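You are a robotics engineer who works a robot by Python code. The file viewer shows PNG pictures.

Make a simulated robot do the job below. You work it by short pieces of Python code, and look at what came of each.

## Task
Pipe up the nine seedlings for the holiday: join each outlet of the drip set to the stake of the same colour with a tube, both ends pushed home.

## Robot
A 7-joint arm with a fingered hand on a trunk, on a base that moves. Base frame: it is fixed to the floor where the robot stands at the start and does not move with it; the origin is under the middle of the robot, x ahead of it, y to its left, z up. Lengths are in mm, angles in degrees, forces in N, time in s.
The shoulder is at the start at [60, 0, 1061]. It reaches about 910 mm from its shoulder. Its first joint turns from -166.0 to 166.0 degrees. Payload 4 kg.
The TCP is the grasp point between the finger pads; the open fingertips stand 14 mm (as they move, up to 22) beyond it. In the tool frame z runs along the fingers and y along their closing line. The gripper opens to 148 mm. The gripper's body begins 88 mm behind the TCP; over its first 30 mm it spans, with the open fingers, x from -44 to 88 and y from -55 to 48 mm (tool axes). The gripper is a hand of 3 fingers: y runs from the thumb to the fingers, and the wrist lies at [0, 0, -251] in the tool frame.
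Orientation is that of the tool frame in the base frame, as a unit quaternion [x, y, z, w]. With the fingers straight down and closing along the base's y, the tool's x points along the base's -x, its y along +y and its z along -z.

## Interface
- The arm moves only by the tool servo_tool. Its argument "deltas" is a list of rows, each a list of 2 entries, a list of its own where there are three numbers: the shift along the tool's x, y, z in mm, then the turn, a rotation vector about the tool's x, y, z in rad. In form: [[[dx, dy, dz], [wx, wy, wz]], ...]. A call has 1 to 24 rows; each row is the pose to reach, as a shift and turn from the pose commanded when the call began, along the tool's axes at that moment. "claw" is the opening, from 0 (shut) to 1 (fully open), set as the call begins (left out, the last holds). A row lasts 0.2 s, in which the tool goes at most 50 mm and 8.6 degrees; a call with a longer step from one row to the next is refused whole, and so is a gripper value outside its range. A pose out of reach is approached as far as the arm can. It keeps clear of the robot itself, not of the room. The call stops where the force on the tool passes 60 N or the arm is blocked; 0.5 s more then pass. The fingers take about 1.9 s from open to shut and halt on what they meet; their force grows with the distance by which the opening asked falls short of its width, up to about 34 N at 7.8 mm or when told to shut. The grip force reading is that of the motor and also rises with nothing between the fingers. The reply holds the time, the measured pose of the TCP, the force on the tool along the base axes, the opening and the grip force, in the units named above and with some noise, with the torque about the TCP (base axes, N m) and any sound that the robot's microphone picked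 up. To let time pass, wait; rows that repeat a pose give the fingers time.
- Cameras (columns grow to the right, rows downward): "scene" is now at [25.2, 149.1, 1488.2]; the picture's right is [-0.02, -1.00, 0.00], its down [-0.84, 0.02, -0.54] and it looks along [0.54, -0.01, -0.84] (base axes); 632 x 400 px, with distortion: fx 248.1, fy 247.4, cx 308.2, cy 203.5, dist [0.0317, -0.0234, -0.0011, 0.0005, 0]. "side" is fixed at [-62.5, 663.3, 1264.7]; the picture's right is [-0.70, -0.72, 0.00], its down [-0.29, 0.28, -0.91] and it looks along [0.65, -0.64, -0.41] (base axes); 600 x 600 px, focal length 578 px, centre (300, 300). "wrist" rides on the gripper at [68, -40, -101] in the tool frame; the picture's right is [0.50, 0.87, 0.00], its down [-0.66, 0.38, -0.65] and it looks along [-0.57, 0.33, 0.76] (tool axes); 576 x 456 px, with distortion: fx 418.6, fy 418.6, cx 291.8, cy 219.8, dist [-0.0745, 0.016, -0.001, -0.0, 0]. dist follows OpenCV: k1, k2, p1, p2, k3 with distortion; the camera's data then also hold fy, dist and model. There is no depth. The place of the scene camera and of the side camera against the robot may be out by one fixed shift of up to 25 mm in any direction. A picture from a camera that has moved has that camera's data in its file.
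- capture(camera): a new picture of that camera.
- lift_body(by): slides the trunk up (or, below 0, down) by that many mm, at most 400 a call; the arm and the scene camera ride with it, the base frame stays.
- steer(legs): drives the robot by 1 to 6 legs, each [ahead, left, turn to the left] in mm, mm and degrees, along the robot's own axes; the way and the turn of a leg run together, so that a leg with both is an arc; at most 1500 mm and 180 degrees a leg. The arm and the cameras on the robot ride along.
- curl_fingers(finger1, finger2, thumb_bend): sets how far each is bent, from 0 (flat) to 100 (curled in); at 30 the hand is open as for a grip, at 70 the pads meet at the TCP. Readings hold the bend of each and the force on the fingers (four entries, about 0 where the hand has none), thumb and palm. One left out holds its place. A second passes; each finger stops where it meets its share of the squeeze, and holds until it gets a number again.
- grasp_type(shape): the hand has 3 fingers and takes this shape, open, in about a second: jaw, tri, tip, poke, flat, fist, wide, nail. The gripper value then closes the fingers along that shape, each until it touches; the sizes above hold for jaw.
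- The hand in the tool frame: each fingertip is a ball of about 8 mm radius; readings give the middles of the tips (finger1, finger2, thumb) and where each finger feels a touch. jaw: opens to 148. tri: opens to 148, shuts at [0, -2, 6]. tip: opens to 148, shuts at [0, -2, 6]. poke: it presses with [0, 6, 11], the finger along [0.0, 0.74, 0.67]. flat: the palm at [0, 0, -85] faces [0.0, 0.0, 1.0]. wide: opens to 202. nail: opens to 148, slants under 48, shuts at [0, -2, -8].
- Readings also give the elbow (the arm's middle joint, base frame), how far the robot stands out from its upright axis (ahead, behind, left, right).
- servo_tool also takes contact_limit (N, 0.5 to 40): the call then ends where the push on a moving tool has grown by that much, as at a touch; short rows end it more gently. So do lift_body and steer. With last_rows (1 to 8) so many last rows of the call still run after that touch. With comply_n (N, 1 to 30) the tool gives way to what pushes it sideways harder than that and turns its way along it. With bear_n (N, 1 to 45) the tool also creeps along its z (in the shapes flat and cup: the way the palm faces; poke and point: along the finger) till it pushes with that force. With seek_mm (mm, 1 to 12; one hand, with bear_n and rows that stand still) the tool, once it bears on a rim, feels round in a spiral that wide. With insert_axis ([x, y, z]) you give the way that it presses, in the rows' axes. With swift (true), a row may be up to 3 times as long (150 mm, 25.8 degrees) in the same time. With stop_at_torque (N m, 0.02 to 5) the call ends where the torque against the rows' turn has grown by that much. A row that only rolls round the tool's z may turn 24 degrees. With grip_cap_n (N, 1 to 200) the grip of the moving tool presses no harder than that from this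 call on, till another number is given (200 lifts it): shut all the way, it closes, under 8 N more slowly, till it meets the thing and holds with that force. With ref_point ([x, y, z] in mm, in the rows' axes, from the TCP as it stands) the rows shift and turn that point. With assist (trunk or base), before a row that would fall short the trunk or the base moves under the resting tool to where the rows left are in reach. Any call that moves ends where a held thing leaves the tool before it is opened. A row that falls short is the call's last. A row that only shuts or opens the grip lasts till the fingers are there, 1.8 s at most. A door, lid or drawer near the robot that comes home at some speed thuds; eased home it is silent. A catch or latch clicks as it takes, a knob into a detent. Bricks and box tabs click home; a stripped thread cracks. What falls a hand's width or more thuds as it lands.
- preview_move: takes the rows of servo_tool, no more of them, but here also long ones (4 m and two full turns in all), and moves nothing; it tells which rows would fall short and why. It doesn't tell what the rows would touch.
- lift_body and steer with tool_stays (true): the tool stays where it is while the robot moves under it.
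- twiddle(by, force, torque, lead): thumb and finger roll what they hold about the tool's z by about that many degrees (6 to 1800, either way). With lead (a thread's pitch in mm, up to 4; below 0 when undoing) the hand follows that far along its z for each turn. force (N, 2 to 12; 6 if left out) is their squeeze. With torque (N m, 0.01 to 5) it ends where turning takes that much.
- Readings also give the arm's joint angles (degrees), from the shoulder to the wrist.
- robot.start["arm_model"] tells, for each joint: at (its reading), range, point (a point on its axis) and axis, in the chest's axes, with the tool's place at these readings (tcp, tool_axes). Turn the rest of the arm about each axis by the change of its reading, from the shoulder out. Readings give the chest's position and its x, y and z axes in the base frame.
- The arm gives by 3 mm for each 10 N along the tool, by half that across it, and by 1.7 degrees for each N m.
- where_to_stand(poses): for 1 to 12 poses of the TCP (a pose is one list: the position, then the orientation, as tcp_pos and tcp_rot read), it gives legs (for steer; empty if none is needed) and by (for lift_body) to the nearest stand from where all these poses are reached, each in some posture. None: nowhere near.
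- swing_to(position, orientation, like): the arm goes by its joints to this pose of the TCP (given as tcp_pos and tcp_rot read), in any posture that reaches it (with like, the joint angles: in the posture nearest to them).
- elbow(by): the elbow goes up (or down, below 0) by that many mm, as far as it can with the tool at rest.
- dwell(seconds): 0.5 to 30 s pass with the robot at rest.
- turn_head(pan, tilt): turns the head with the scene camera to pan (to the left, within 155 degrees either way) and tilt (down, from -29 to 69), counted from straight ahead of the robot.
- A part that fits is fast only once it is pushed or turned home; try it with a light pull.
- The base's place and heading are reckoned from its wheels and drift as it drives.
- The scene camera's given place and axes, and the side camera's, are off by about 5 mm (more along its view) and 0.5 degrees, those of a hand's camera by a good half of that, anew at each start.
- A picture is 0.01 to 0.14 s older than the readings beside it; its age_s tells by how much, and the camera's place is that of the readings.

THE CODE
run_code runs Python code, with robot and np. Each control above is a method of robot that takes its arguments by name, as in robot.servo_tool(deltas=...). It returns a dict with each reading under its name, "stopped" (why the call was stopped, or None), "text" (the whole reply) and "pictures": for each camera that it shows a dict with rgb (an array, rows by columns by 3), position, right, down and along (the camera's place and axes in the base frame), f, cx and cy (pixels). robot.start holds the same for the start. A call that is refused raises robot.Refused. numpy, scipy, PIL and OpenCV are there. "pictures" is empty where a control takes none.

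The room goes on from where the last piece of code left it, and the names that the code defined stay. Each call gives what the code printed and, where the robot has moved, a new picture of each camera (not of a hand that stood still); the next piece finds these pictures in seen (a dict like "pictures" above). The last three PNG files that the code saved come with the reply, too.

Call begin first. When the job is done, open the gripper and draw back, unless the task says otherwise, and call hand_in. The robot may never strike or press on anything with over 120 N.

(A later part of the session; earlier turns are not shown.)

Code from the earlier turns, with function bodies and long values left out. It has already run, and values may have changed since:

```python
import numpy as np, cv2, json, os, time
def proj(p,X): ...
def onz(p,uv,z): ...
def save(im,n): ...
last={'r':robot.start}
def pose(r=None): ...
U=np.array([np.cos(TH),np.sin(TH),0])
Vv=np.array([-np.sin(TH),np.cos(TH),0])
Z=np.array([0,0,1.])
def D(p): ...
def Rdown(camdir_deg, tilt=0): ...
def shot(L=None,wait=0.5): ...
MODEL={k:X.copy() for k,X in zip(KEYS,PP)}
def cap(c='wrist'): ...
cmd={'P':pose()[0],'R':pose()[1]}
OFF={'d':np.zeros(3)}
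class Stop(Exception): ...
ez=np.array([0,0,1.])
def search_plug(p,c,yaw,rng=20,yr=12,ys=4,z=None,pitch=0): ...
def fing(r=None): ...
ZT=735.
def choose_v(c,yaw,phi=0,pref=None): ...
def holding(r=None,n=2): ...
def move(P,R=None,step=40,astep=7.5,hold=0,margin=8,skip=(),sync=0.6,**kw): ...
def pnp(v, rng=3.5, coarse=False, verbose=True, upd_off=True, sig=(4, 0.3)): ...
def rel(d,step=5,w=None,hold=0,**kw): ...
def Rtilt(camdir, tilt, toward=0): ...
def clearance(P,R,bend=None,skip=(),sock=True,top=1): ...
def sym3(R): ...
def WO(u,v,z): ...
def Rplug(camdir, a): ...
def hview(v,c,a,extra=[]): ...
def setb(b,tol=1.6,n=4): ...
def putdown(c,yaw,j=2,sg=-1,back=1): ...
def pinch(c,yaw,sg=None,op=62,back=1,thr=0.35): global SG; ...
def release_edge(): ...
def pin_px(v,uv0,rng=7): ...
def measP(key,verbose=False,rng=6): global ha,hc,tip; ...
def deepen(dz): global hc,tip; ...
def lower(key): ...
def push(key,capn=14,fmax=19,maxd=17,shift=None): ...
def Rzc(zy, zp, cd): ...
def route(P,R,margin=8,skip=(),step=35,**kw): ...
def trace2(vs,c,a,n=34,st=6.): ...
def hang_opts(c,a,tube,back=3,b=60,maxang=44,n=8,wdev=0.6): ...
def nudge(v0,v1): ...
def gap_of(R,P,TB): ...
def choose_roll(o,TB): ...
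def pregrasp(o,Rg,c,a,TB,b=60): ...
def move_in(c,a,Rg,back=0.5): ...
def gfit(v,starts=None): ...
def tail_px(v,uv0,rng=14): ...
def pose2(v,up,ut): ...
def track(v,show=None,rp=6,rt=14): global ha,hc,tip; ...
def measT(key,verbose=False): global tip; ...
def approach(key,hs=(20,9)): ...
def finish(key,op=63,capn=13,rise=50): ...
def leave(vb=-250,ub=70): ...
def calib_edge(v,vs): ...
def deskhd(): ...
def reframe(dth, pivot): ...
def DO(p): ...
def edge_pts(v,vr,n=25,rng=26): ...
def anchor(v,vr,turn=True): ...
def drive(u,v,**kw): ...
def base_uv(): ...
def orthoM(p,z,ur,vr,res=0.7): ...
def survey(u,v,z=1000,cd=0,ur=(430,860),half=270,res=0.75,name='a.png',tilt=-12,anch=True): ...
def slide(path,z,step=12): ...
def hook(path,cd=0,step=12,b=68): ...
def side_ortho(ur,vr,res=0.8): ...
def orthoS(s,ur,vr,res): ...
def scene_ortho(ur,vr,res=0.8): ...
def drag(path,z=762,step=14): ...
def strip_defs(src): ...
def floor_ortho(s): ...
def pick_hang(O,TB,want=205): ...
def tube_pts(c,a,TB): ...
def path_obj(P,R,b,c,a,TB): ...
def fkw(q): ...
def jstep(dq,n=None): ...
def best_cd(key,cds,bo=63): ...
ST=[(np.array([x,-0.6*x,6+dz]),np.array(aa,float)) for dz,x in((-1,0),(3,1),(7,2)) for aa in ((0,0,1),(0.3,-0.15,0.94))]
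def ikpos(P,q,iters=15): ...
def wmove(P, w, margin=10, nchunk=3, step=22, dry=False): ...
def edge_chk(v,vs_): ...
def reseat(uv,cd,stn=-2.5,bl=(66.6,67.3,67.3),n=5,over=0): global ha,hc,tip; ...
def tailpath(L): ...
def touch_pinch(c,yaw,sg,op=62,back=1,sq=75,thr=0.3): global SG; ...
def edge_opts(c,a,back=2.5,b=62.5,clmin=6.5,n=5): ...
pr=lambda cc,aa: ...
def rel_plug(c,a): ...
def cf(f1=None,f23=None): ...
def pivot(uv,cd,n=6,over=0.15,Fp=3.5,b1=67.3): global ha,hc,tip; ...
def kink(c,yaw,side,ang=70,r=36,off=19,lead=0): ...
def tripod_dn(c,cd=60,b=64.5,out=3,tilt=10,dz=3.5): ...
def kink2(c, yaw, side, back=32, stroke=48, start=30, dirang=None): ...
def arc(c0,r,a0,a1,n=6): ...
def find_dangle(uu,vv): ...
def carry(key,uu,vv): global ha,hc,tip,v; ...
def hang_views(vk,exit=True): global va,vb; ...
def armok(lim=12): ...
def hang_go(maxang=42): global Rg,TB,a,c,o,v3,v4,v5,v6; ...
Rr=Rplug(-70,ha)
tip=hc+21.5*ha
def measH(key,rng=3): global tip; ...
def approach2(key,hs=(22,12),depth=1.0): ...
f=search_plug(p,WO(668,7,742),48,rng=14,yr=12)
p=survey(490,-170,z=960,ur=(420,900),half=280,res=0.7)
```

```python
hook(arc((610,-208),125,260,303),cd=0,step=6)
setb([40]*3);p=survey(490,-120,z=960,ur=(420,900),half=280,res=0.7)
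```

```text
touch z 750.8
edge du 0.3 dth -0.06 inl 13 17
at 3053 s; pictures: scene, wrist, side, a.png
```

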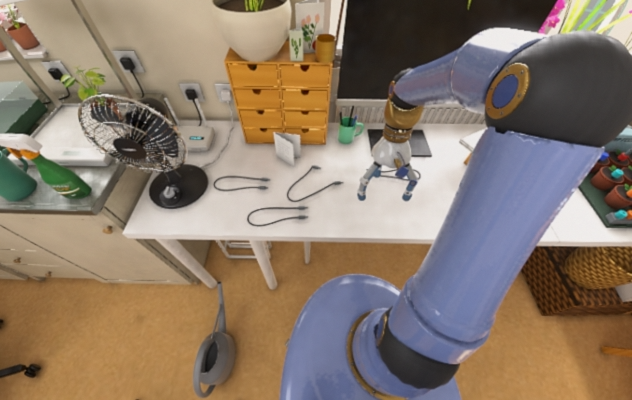

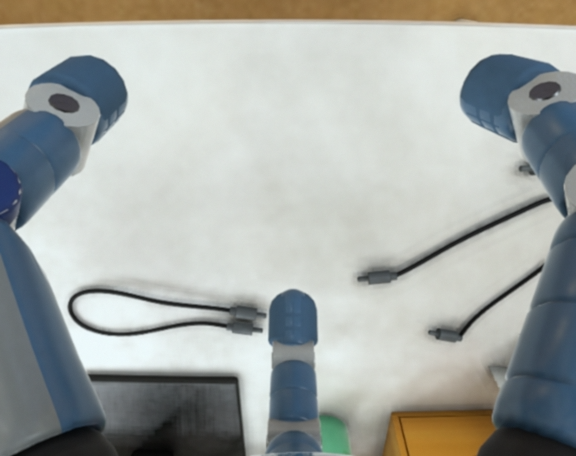

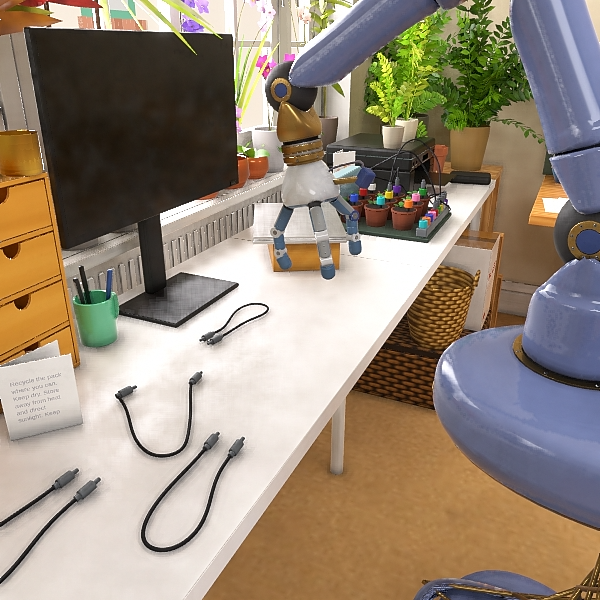

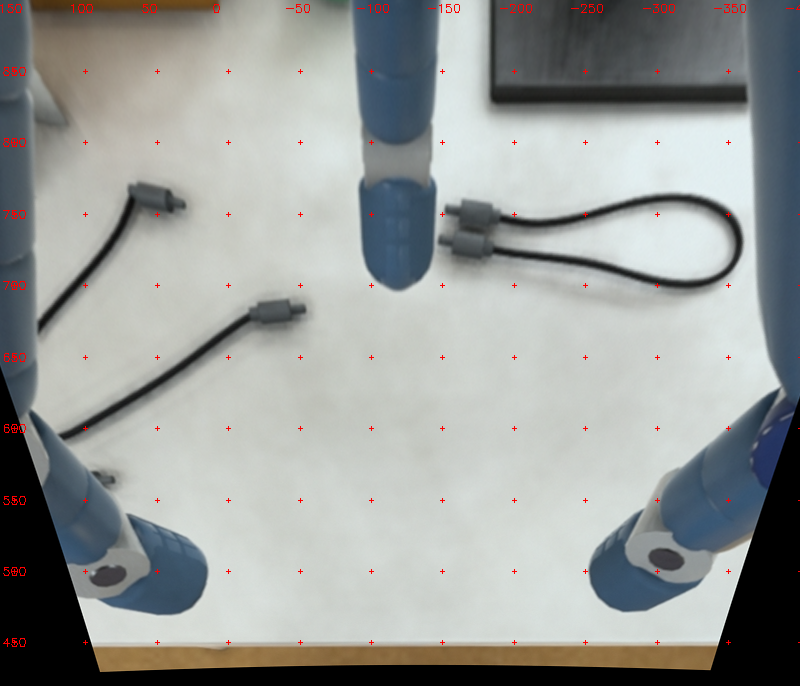

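```python
drive(115,-215)
p=survey(490,-120,z=960,ur=(420,900),half=280,res=0.7,name=None)
fa=search_plug(p,WO(729,-168,741),84,rng=14,yr=12);fb=search_plug(p,WO(751,-173,741),84,rng=10,yr=12);print(DO(fa[0]),fa[1:],DO(fb[0]),fb[1:])
t0_=(DO(fa[0])+DO(fb[0]))[:2]/2+[0,-17]
hook(arc(t0_,130,294,238),cd=0,step=6)
setb([40]*3);p=survey(490,-90,z=960,ur=(420,900),half=280,res=0.7)
```

```text
base [ 166.28 -183.52] 17.1 None
edge du -0.9 dth 0.4 inl 16 18
[ 748.01 -172.14  741.  ] (np.float64(80.77810008613206), np.float64(0.0), np.float64(0.736134946346283)) [ 748.   -172.13  741.  ] (np.float64(80.8200194675386), np.float64(0.0), np.float64(0.7361497282981873))
Traceback (most recent call last):
  File "code362", line 5, in <module>
    hook(arc(t0_,130,294,238),cd=0,step=6)
    ~~~~^^^^^^^^^^^^^^^^^^^^^^^^^^^^^^^^^^
  File "code180", line 17, in hook
    move(WO(p0[0],p0[1],744),R,step=1.5,contact_limit=2,skip=['desk']);z=pose()[0][2];print('touch z',z)
    ~~~~^^^^^^^^^^^^^^^^^^^^^^^^^^^^^^^^^^^^^^^^^^^^^^^^^^^^^^^^^^^^^^
  File "code51", line 28, in move
    if c[0]<margin and c[0]<clearance(cmd['P'],cmd['R'],skip=skip)[0]-0.5: raise Stop('clearance %s'%(c,))
                                                                           ^^^^^^^^^^^^^^^^^^^^^^^^^^^^^^^
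Stop: clearance (1.0, 'monbase', 'f1_1')
at 3064 s; pictures: scene, wrist, side
```

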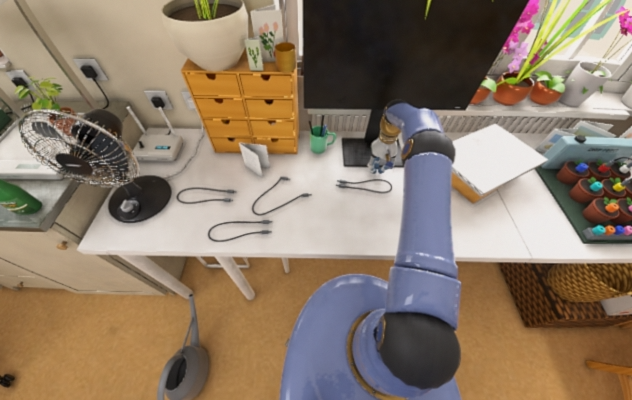

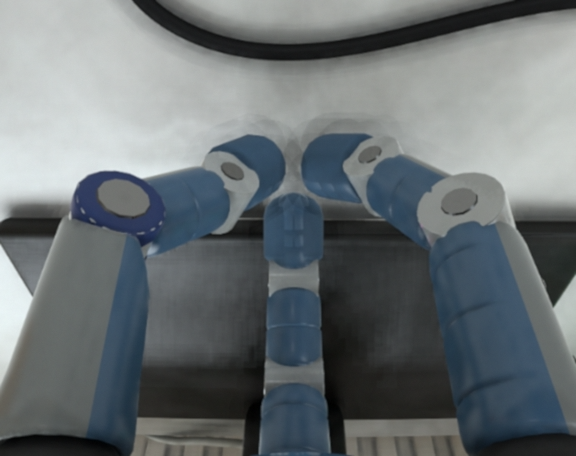

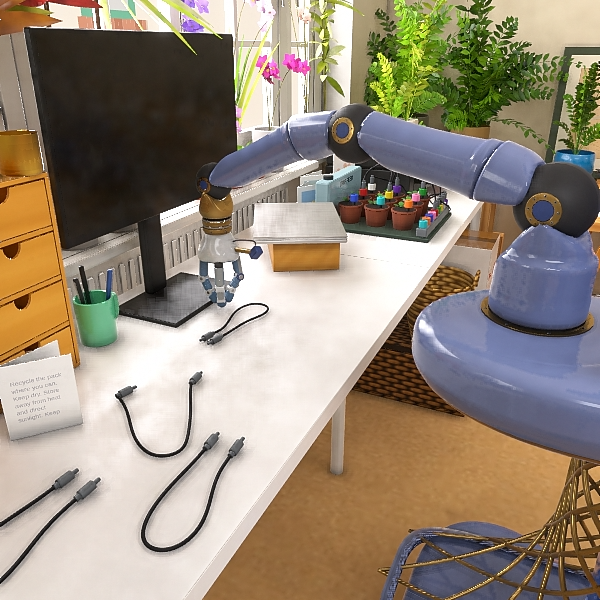

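```python
move(WO(783,-311,765),cmd['R'],skip=['desk'])
hook(arc((738,-189),130,290,238),cd=0,step=6)
setb([40]*3);p=survey(490,-90,z=960,ur=(420,900),half=280,res=0.7)
```

```text
touch z 750.5
edge du -0.1 dth 0.03 inl 12 18
at 3086 s; pictures: scene, wrist, side, a.png
```

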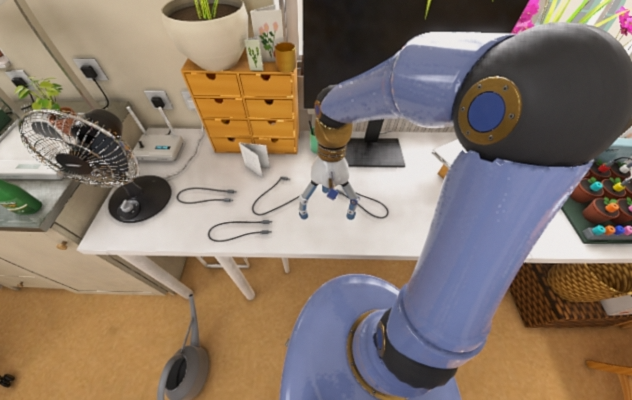

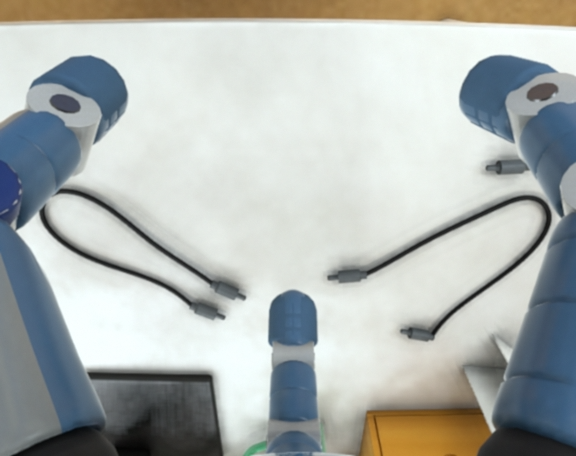

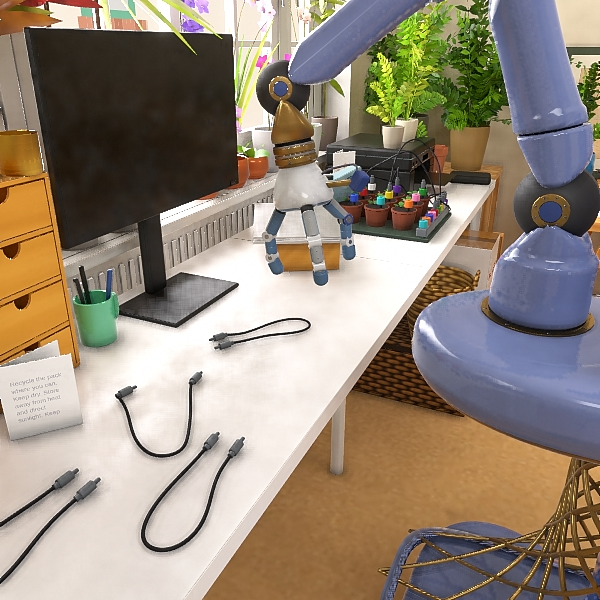

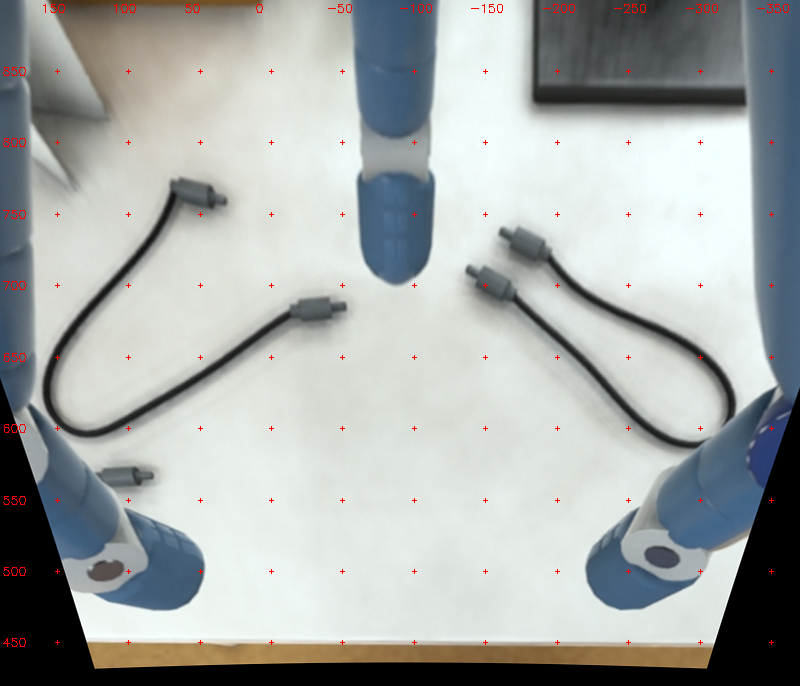

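```python
hook([(637,-1),(648,6),(692,28)],cd=28,step=8)
setb([40]*3);p=survey(490,-90,z=960,ur=(420,900),half=280,res=0.7)
```

```text
touch z 750.2
edge du -1.1 dth 0.16 inl 15 17
at 3107 s; pictures: scene, wrist, side, a.png
```

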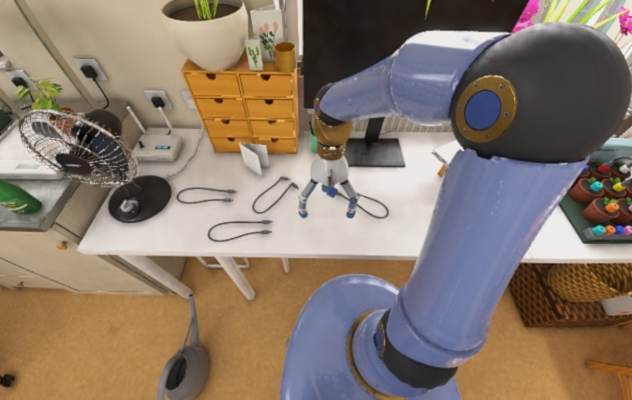

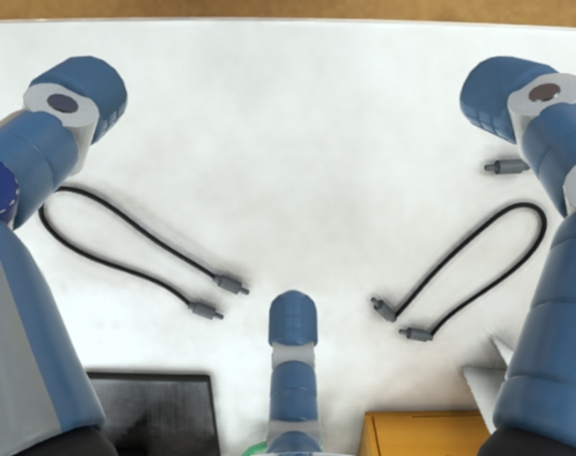

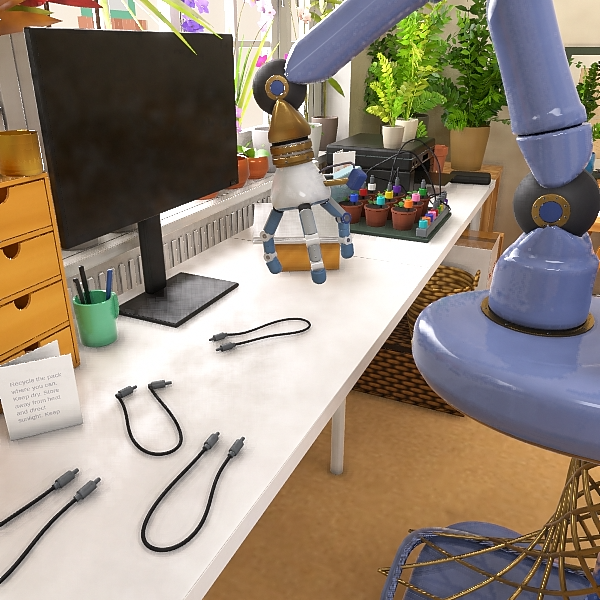

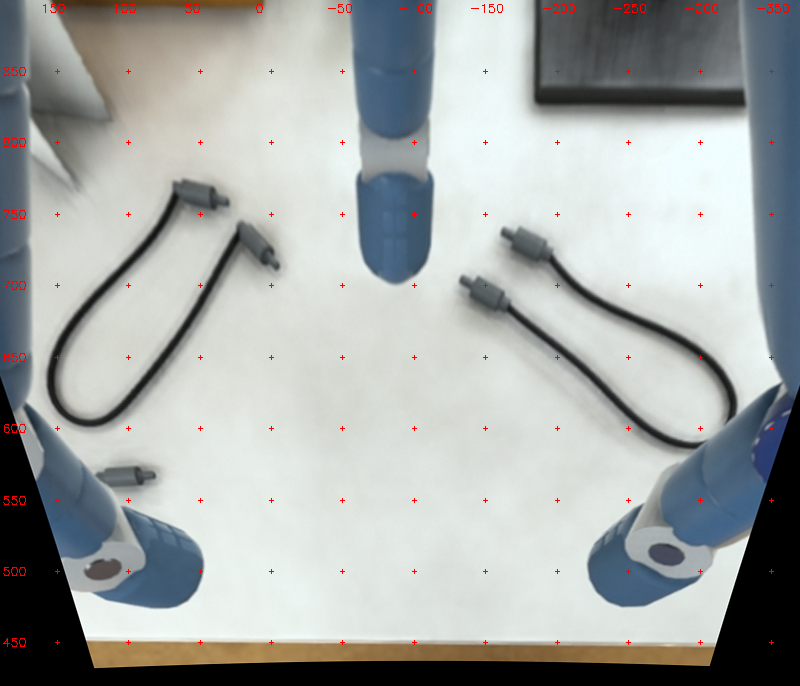

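```python
f=search_plug(p,WO(727,10,741),222,rng=12,yr=12);print(DO(f[0]),f[1:])
c_,y_,R_=pinch(f[0],f[1],sg=1,op=63.5,back=0)
drag(tailpath([(730,10,222),(690,-50,208),(610,-100,175),(520,-110,135)]),z=760)
fing();save(side_ortho((400,850),(-300,200),0.7),'b.png')
```

```text
[725.98   9.28 741.  ] (np.float64(223.2558749232476), np.float64(0.0), np.float64(0.7548027634620667))
plug [775.29  26.26 741.  ] [222.4    0.     0.57] shift [2.71 0.03 0.  ]
touch dz -1.9
  bend [70.0, 64.0, 100.0] tips [[8.0, 4.6, 6.3], [-16.6, 6.9, 8.9], [0.3, 28.6, -41.8]] touch [[2.5, 3.8, 7.1], [-11.3, 5.9, 7.7], None] ff [2.6, 2.7, 0.1, 0.0, 0.1, 0.1] F [-0.8, -0.3, 0.0] gf 2.9
  bend [70.0, 64.0, 100.0] tips [[7.3, 3.5, 5.4], [-16.6, 6.9, 8.9], [-0.1, 27.5, -41.6]] touch [[2.1, 3.4, 7.4], [-11.4, 5.9, 8.4], None] ff [2.8, 2.7, 0.0, 0.1, 0.0, 0.1] F [0.5, -0.8, 1.5] gf 2.7
at 3133 s; pictures: scene, wrist, side, a.png, b.png
```

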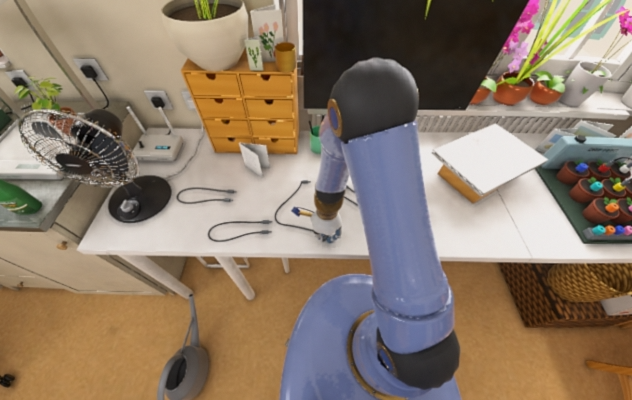

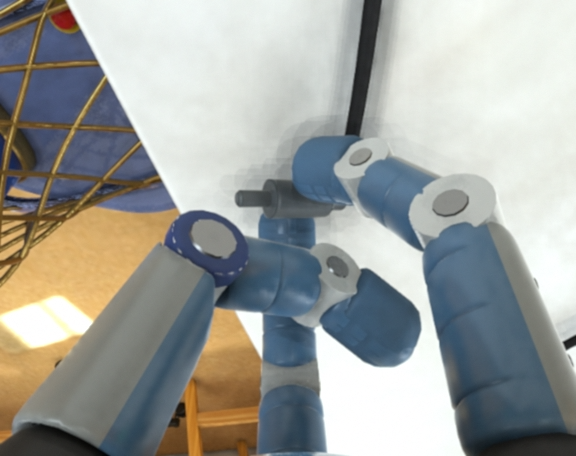

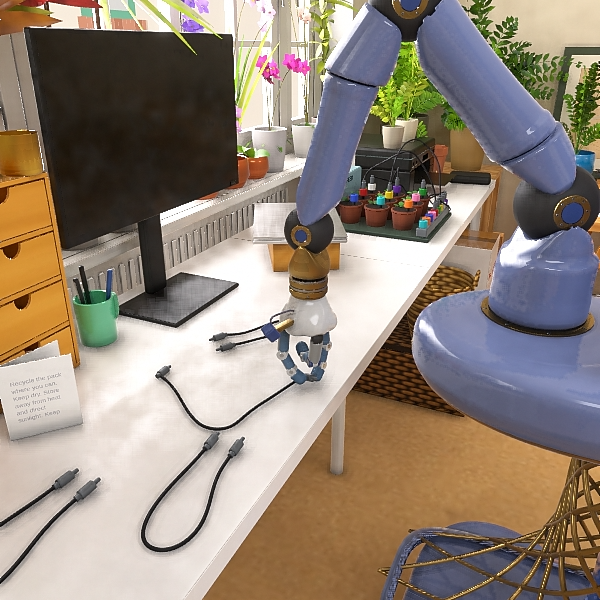

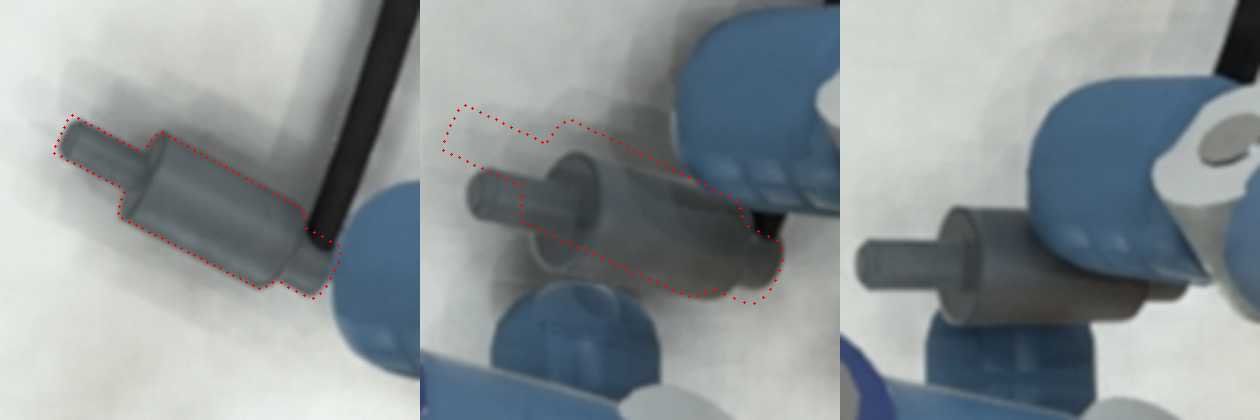

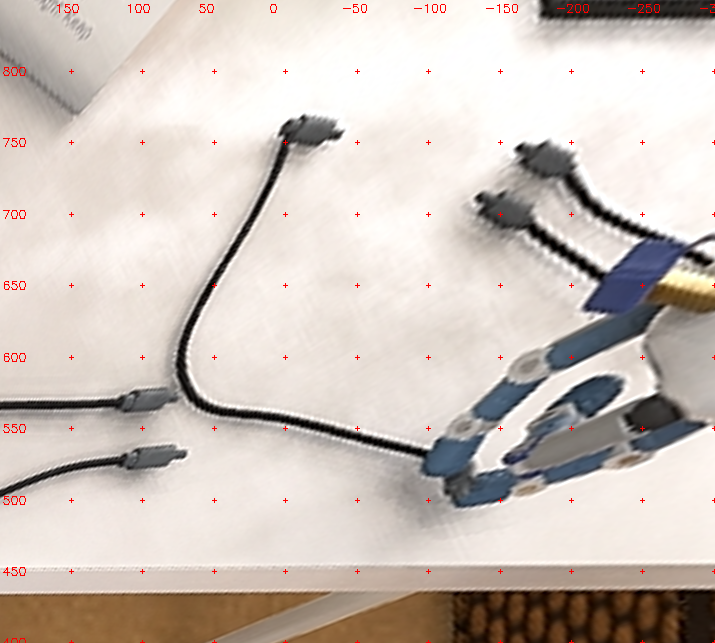

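```python
drag(tailpath([(500,-210,135),(470,-150,118),(445,-70,98)]),z=760)
fing();save(side_ortho((400,850),(-300,200),0.7),'b.png');print(last['r']['joint angles'])
```

```text
bend [70.0, 63.0, 100.0] tips [[7.3, 3.5, 5.4], [-16.6, 6.9, 8.9], [-0.1, 27.5, -41.6]] touch [[2.1, 4.2, 6.5], [-10.7, 6.5, 7.4], None] ff [2.6, 2.7, 0.0, 0.1, 0.0, 0.0] F [0.0, 0.1, 0.5] gf 2.8
[-42.9, 33.9, -13.4, 136.8, 36.7, 12.4, 77.5]
at 3143 s; pictures: scene, wrist, side, b.png
```

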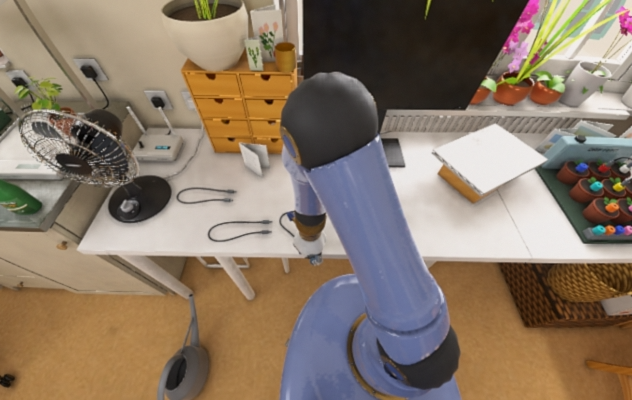

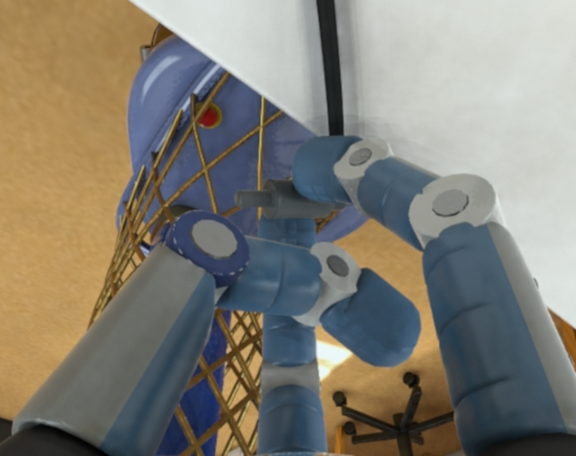

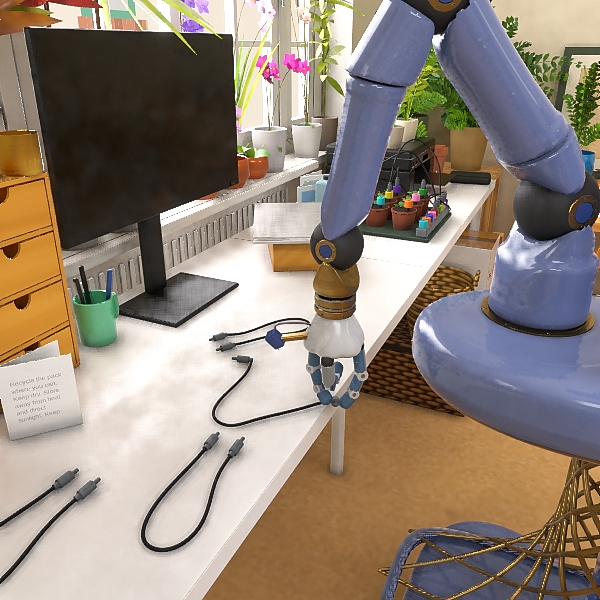

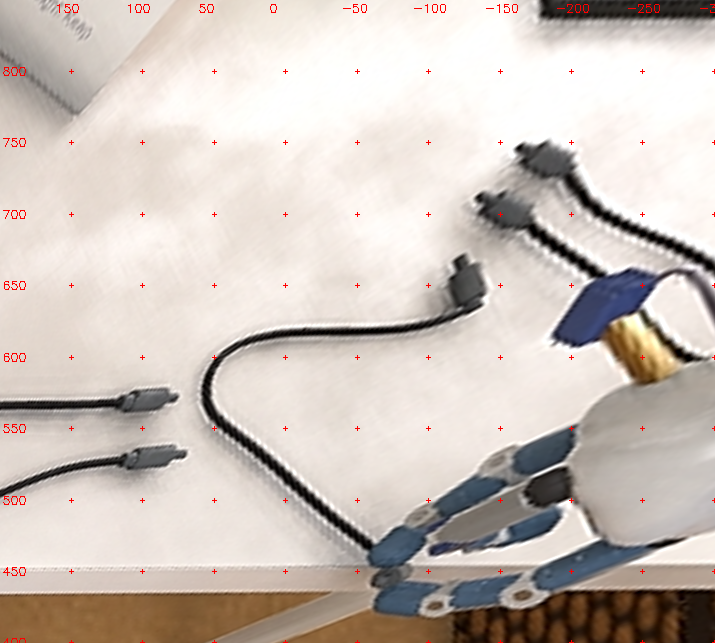

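```python
drag(tailpath([(430,-40,90),(417,-8,84)]),z=757)
fing();im1=side_ortho((380,750),(-200,150),0.7)
release_edge()
move(WO(410,-10,850),Rdown(-70));move(WO(405,-20,850),Rtilt(0,-10));v1=shot();anchor(v1,(-140,100),turn=False)
save(np.hstack([im1,side_ortho((380,750),(-200,150),0.7)]),'b.png');print(last['r']['joint angles'])
```

```text
bend [70.0, 63.0, 100.0] tips [[7.3, 3.5, 5.4], [-16.6, 6.9, 8.9], [-0.1, 27.5, -41.6]] touch [[1.9, 4.0, 7.2], [-11.5, 6.4, 8.3], None] ff [2.7, 2.6, 0.0, 0.0, 0.1, 0.0] F [0.5, -0.3, -0.5] gf 2.7
edge du 0.7 dth -0.24 inl 10 12
[-29.0, 19.1, 5.5, 133.0, 6.7, 36.6, -31.3]
at 3161 s; pictures: scene, wrist, side, b.png
```

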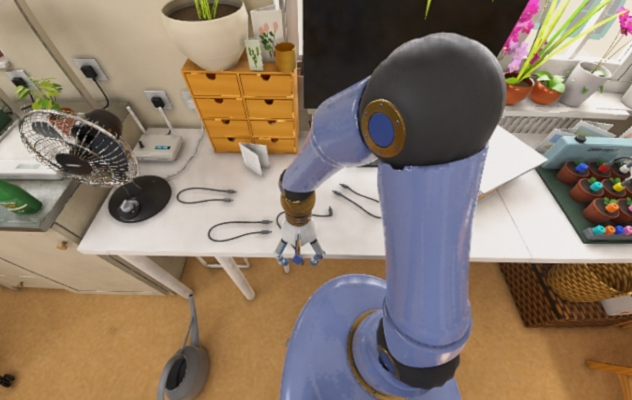

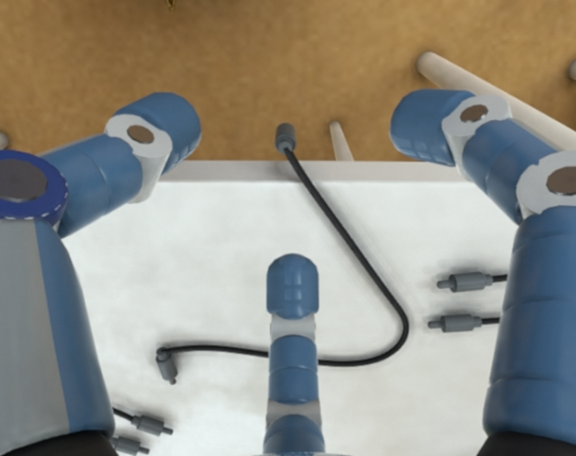

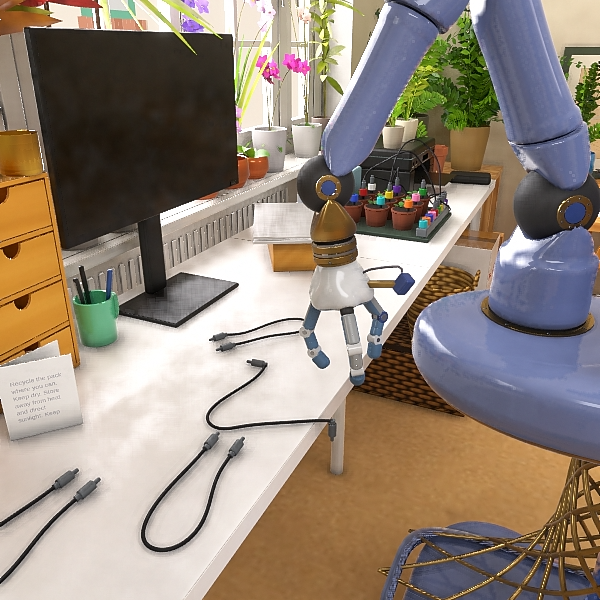

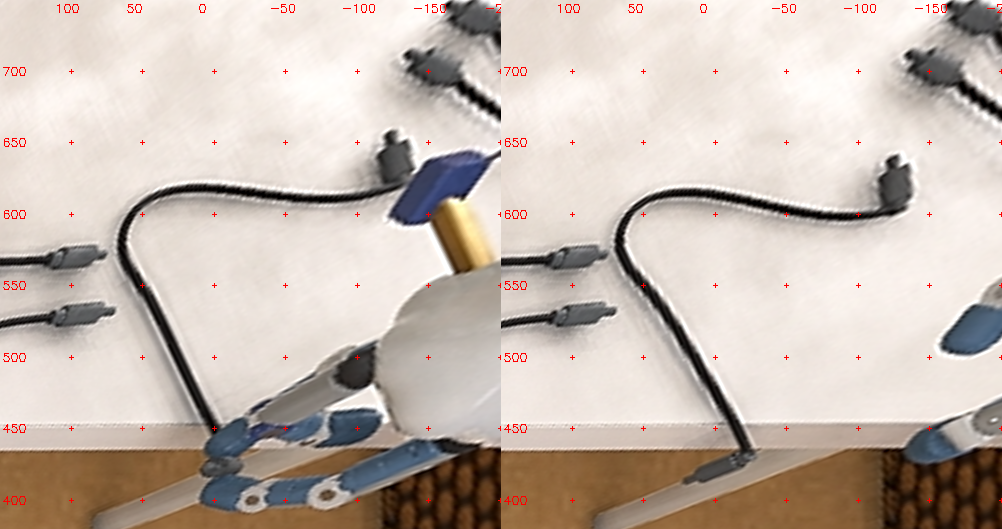

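```python
c0=onz(v1,(286,137),718);uu,vv=DO(c0)[:2];print(uu,vv)
drive(20,-130)
c,a=find_dangle(uu,vv)
for cd in (60,68):
  for t in (0,5):
    R=Rtilt(cd,t);print(cd,t,clearance(c+Z*3.5-U*2-R.apply(6*ez),R,[64]*3))
```

```text
429.2038611691142 -23.352928581968946
base [  69.55 -118.74] 17.1 None
edge du 2.3 dth -0.49 inl 9 11
locate [0.89, 0.86, 0.8] [array([ 0.4, -1.1]), array([-2. ,  0.4]), array([1.3, 0.1])] -> [476.63  -9.12 722.96] [  2.9 -86. ] 0.53
edge du -0.3 dth -0.6 inl 12 15
[427.37 -26.07 722.96] [ 0.07  0.02 -1.  ]
60 0 (4.8, 'desk', 'f1_2')
60 5 (5.9, 'desk', 'f1_2')
68 0 (2.1, 'desk', 'f2_2')
68 5 (3.2, 'desk', 'f2_2')
at 3168 s; pictures: scene, wrist, side, a.png, b.png
```

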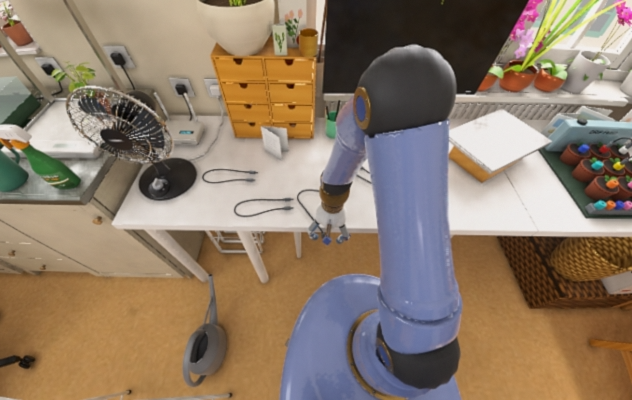

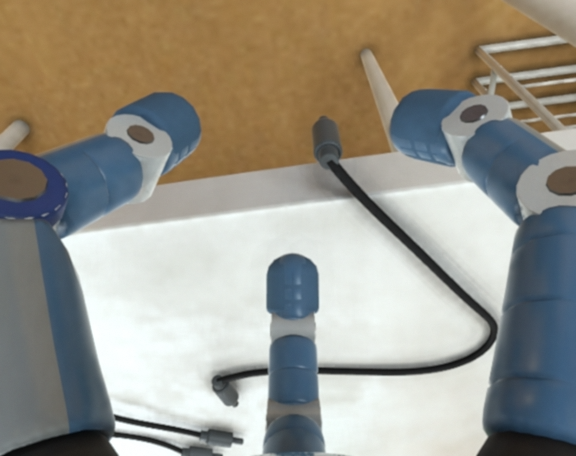

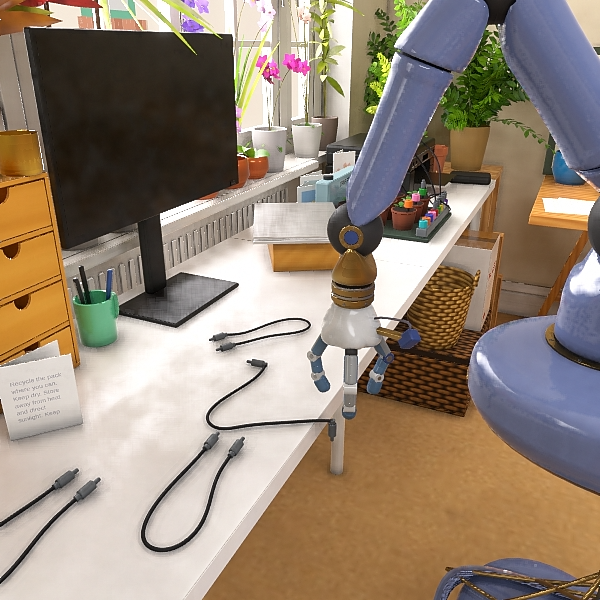

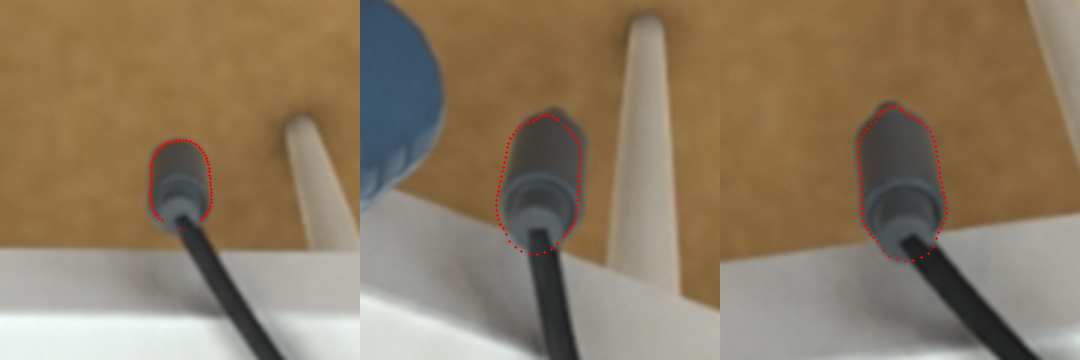

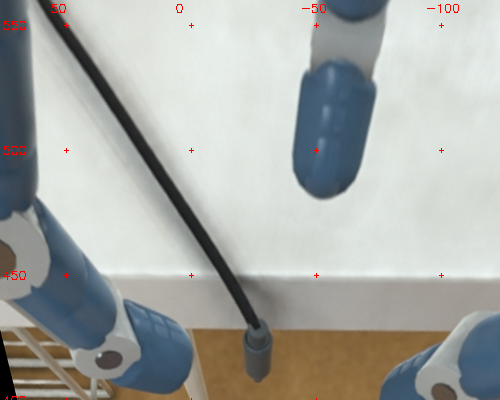

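```python
vb=cap();c=onz(vb,proj(vb,c),720.7);print(DO(c))
move(WO(425,-26,790),Rtilt(65,6))
v=tripod_dn(c,cd=65,tilt=6,out=2,b=64)
hc,ha,s=gfit(v,ST)
```

```text
[428.68 -26.07 720.7 ]
clear (2.8, 'desk', 'f2_2')
None [-1.44  0.59 -0.67]
  bend [69.0, 67.0, 67.0] tips [[10.3, 5.8, 5.5], [-11.8, 5.8, 6.9], [0.7, -13.2, 4.7]] touch [[4.0, 1.4, 6.5], [-8.5, 2.7, 6.5], [-0.9, -7.0, 5.6]] ff [1.9, 4.6, 0.1, 0.0, 4.1, 0.0] F [-0.8, -0.6, -0.7] gf 4.1
hc [-0.6  -1.14  8.42] ha [0.12 0.04 0.99] tilt 7 s 0.42 stations [-1.3 -2.6 -4.1] d [13.2 13.  12. ]
at 3180 s; pictures: scene, wrist, side, a.png
```

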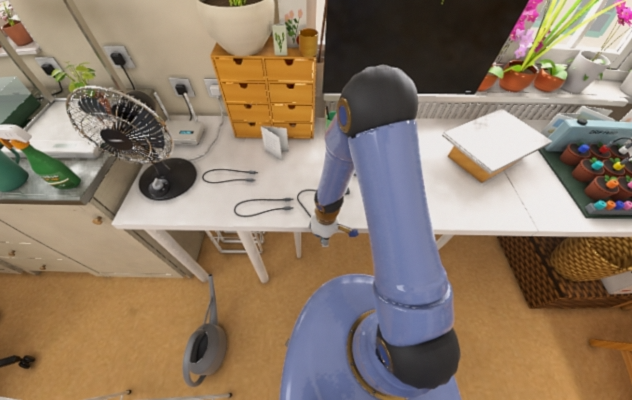

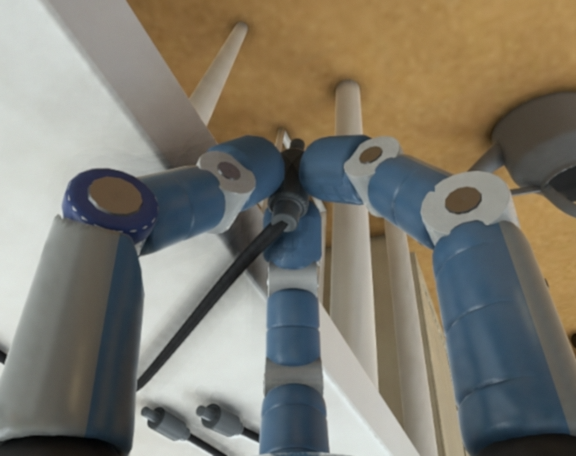

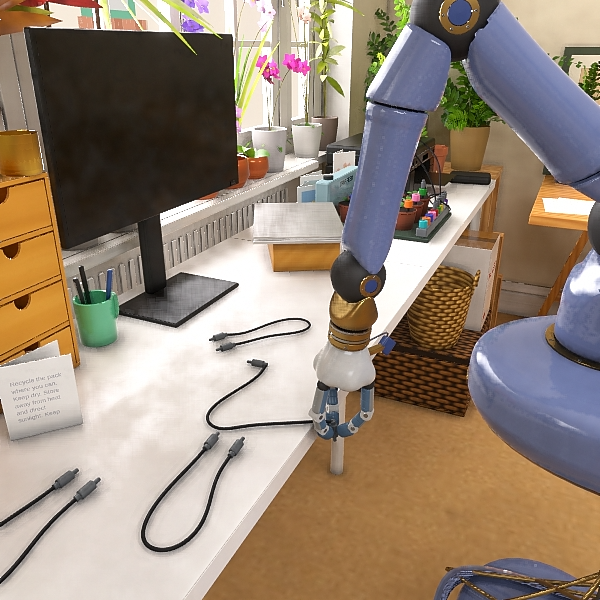

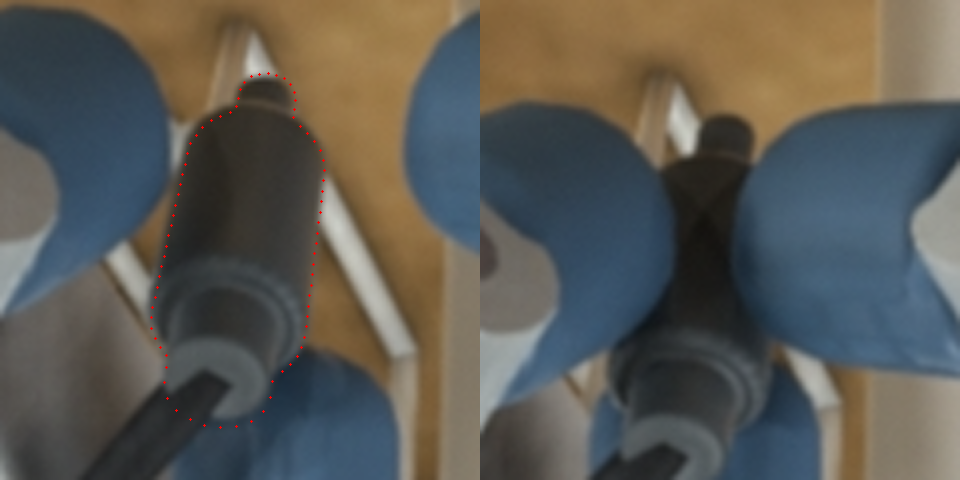

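```python
key='o_pink'
def carry(key,uu,vv):
    global hc,ha,tip,v
    rel(Z*40-U*5,step=8)
    move(WO(uu,vv,900),Rdown(30),step=25);move(WO(400,vv-30,1135),Rdown(0),step=25);fing()
    move(WO(360,base_uv()[1]+40,1135),Rdown(-30),step=25)
    drive(0,-930);fing();print(base_uv(),DO(pose()[0]))
    if not holding(n=3): raise Stop('lost')
    move(WO(400,-1000,1010),Rdown(-90),step=25)
    route(WO(430,-1000,930),Rdown(-130),step=25);route(WO(490,-1000,905),Rdown(-170),step=20)
    v=shot(wait=1);print(D(OFF['d']));q,n=pnp(v,coarse=True);q,n=pnp(v);print(D(OFF['d']),list(q.get('det',{})))
    hc,ha,s=gfit(v,[(hc,ha)]);tip=hc+21.5*ha;save(hview(v,hc,ha),'a.png')
    best_cd(key,range(-192,-150,6))
carry(key,428,-26)
```

```text
bend [69.0, 67.0, 66.0] tips [[10.2, 4.3, 5.7], [-9.7, 7.0, 5.7], [-0.4, -13.7, 4.7]] touch [[4.2, 1.7, 5.5], [-5.5, 2.9, 6.8], [0.1, -7.1, 4.9]] ff [4.6, 6.4, 0.0, 0.1, 5.3, 0.0] F [0.6, -0.2, 0.6] gf 4.5
base [  39.94 -882.76] 17.2 None
  bend [69.0, 67.0, 67.0] tips [[9.9, 4.7, 5.3], [-10.8, 6.9, 7.4], [0.0, -12.7, 5.8]] touch [[4.6, 2.0, 5.7], [-6.1, 2.6, 6.0], [0.0, -7.2, 6.5]] ff [3.1, 4.8, 0.0, 0.0, 3.7, 0.1] F [0.2, 0.0, -0.6] gf 4.0
[  -9.32 -899.71] [ 330.78 -856.86 1133.8 ]
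[49.26 16.95  0.  ]
coarse [25.26 20.95  0.  ] 3.5
pnp n 4 inl 4 med 0.08 dx [0.63 4.42 0.26] [0.07 0.03 1.  ]
pnp n 4 inl 4 med 0.03 dx [0.89 2.29 0.26] [0.08 0.02 0.92]
[25.54 18.97  0.  ] ['o_pink', 'o_blue', 'o_orange', 'o_cyan']
hc [-0.2  -1.47  9.83] ha [0.12 0.04 0.99] tilt 7 s 0.36 stations [-3.  -3.9 -4.4] d [12.3 12.1 11.1]
-192 [(-3.4, 'o_red', 'f0_1'), (7.6, 'pots', 'f2_2')] (-5.1, 'o_red', 'f0_2') [15. 15. 50. 99.] 0.0
-186 [(-1.0, 'o_red', 'f0_1'), (8.7, 'pots', 'f2_2')] (-1.9, 'o_red', 'f0_2') [15. 13. 51. 95.] 0.0
-180 [(1.7, 'o_red', 'f0_1'), (8.7, 'pots', 'f0_2')] (1.4, 'o_red', 'f0_2') [16. 11. 51. 91.] 0.0
-174 [(4.5, 'o_red', 'f0_1'), (6.8, 'pots', 'f0_2')] (3.1, 'pots', 'f0_2') [16. 10. 52. 86.] 0.0
-168 [(5.1, 'pots', 'f0_2'), (7.3, 'o_red', 'f0_2')] (0.8, 'pots', 'f0_2') [16.  8. 52. 82.] 0.0
-162 [(3.6, 'pots', 'f0_2'), (4.2, 's_pink', 'f0_1')] (-1.2, 'pots', 'f0_2') [16.  7. 52. 77.] 0.0
-156 [(0.6, 's_pink', 'f0_1'), (2.4, 'pots', 'f0_2')] (-2.9, 'pots', 'f0_2') [16.  5. 52. 73.] 0.0
at 3203 s; pictures: scene, wrist, side, a.png
```

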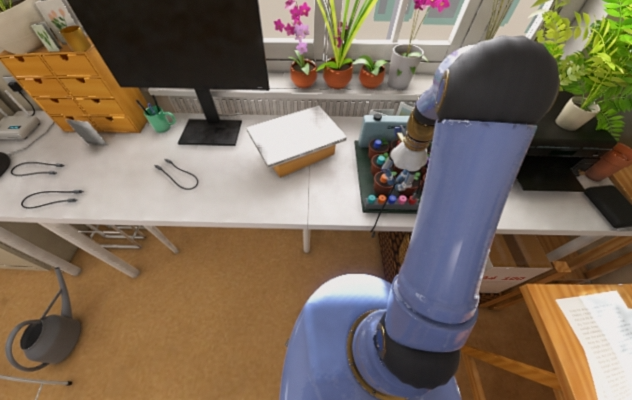

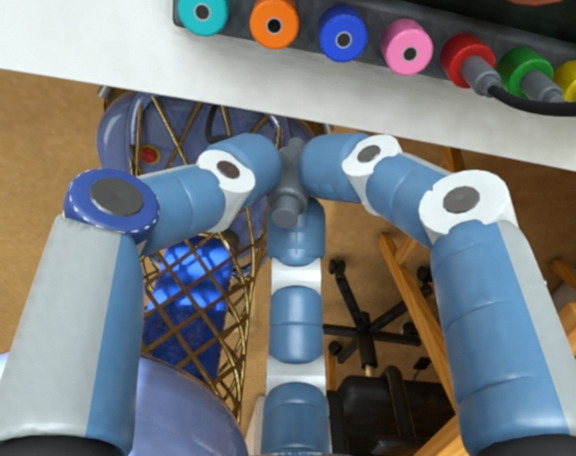

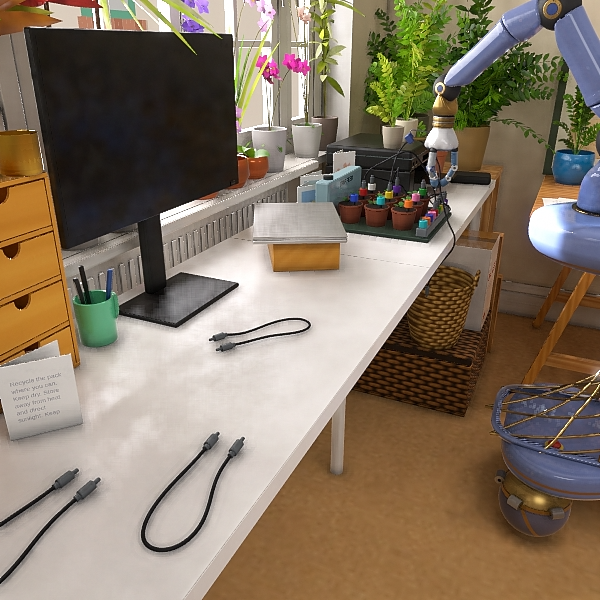

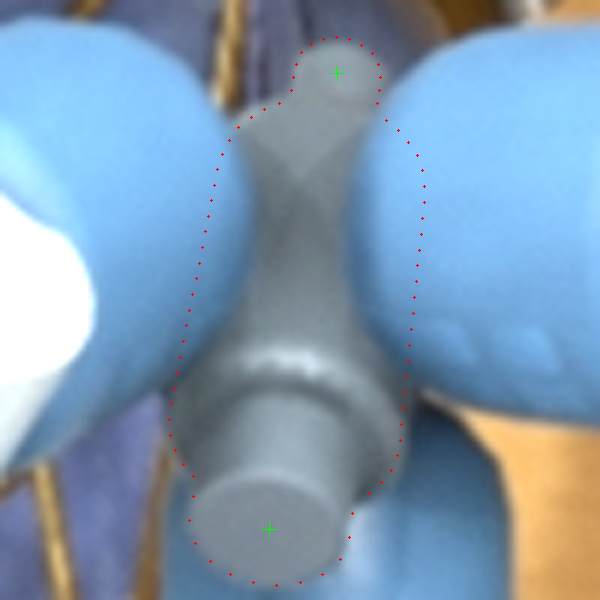

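```python
def hover(key,cd,h=33,side=35):
    global Rr,tip
    tip=hc+21.5*ha;Rr=Rplug(cd,ha);P=MODEL[key]+OFF['d']+Z*h-Rr.apply(tip)
    if side: route(P+Vv*side+Z*4,Rr,step=15,margin=4)
    route(P,Rr,step=8,margin=4);print(last['r']['contact_force'])
hover(key,-173)
d=approach(key)
```

```text
[-0.6, 0.2, 0.7]
track 0.84 0.68 hc [-0.27 -1.15  9.58] ha [0.12 0.05 0.99] d [12.2 11.9 11.4] st [-2.7 -3.6 -4.3]
  pin-hole [-0.79 -0.86 31.02] tilt [-0.5 -0.7] n 4 True F [-0.3, -0.13, 0.17]
clear at home (6.3, 'pots', 'f0_2')
track 0.85 0.69 hc [-0.37 -1.13 10.22] ha [0.11 0.07 0.99] d [12.3 11.8 11.3] st [-3.3 -4.  -5.1]
  pin-hole [-0.02  1.56 19.86] tilt [-0.9 -0.6] n 5 True F [0.29, 0.24, 0.12]
track 0.77 0.7 hc [-0.4  -1.35 10.25] ha [0.11 0.05 0.99] d [12.4 11.9 11.2] st [-3.5 -4.1 -4.9]
  pin-hole [ 0.89 -0.35  8.19] tilt [-0.   0.7] n 5 True F [0.21, -0.09, 0.28]
depth -3.0 None [-0.04, -0.3, 0.57]
  bend [69.0, 67.0, 67.0] tips [[9.9, 4.7, 5.3], [-9.6, 6.5, 6.7], [0.0, -12.7, 5.8]] touch [[3.8, 1.7, 5.5], [-6.3, 2.9, 6.0], [0.0, -7.0, 6.0]] ff [3.2, 4.8, 0.1, 0.0, 4.2, 0.1] F [1.1, -0.1, 0.5] gf 4.2
at 3216 s; pictures: scene, wrist, side, a.png
```

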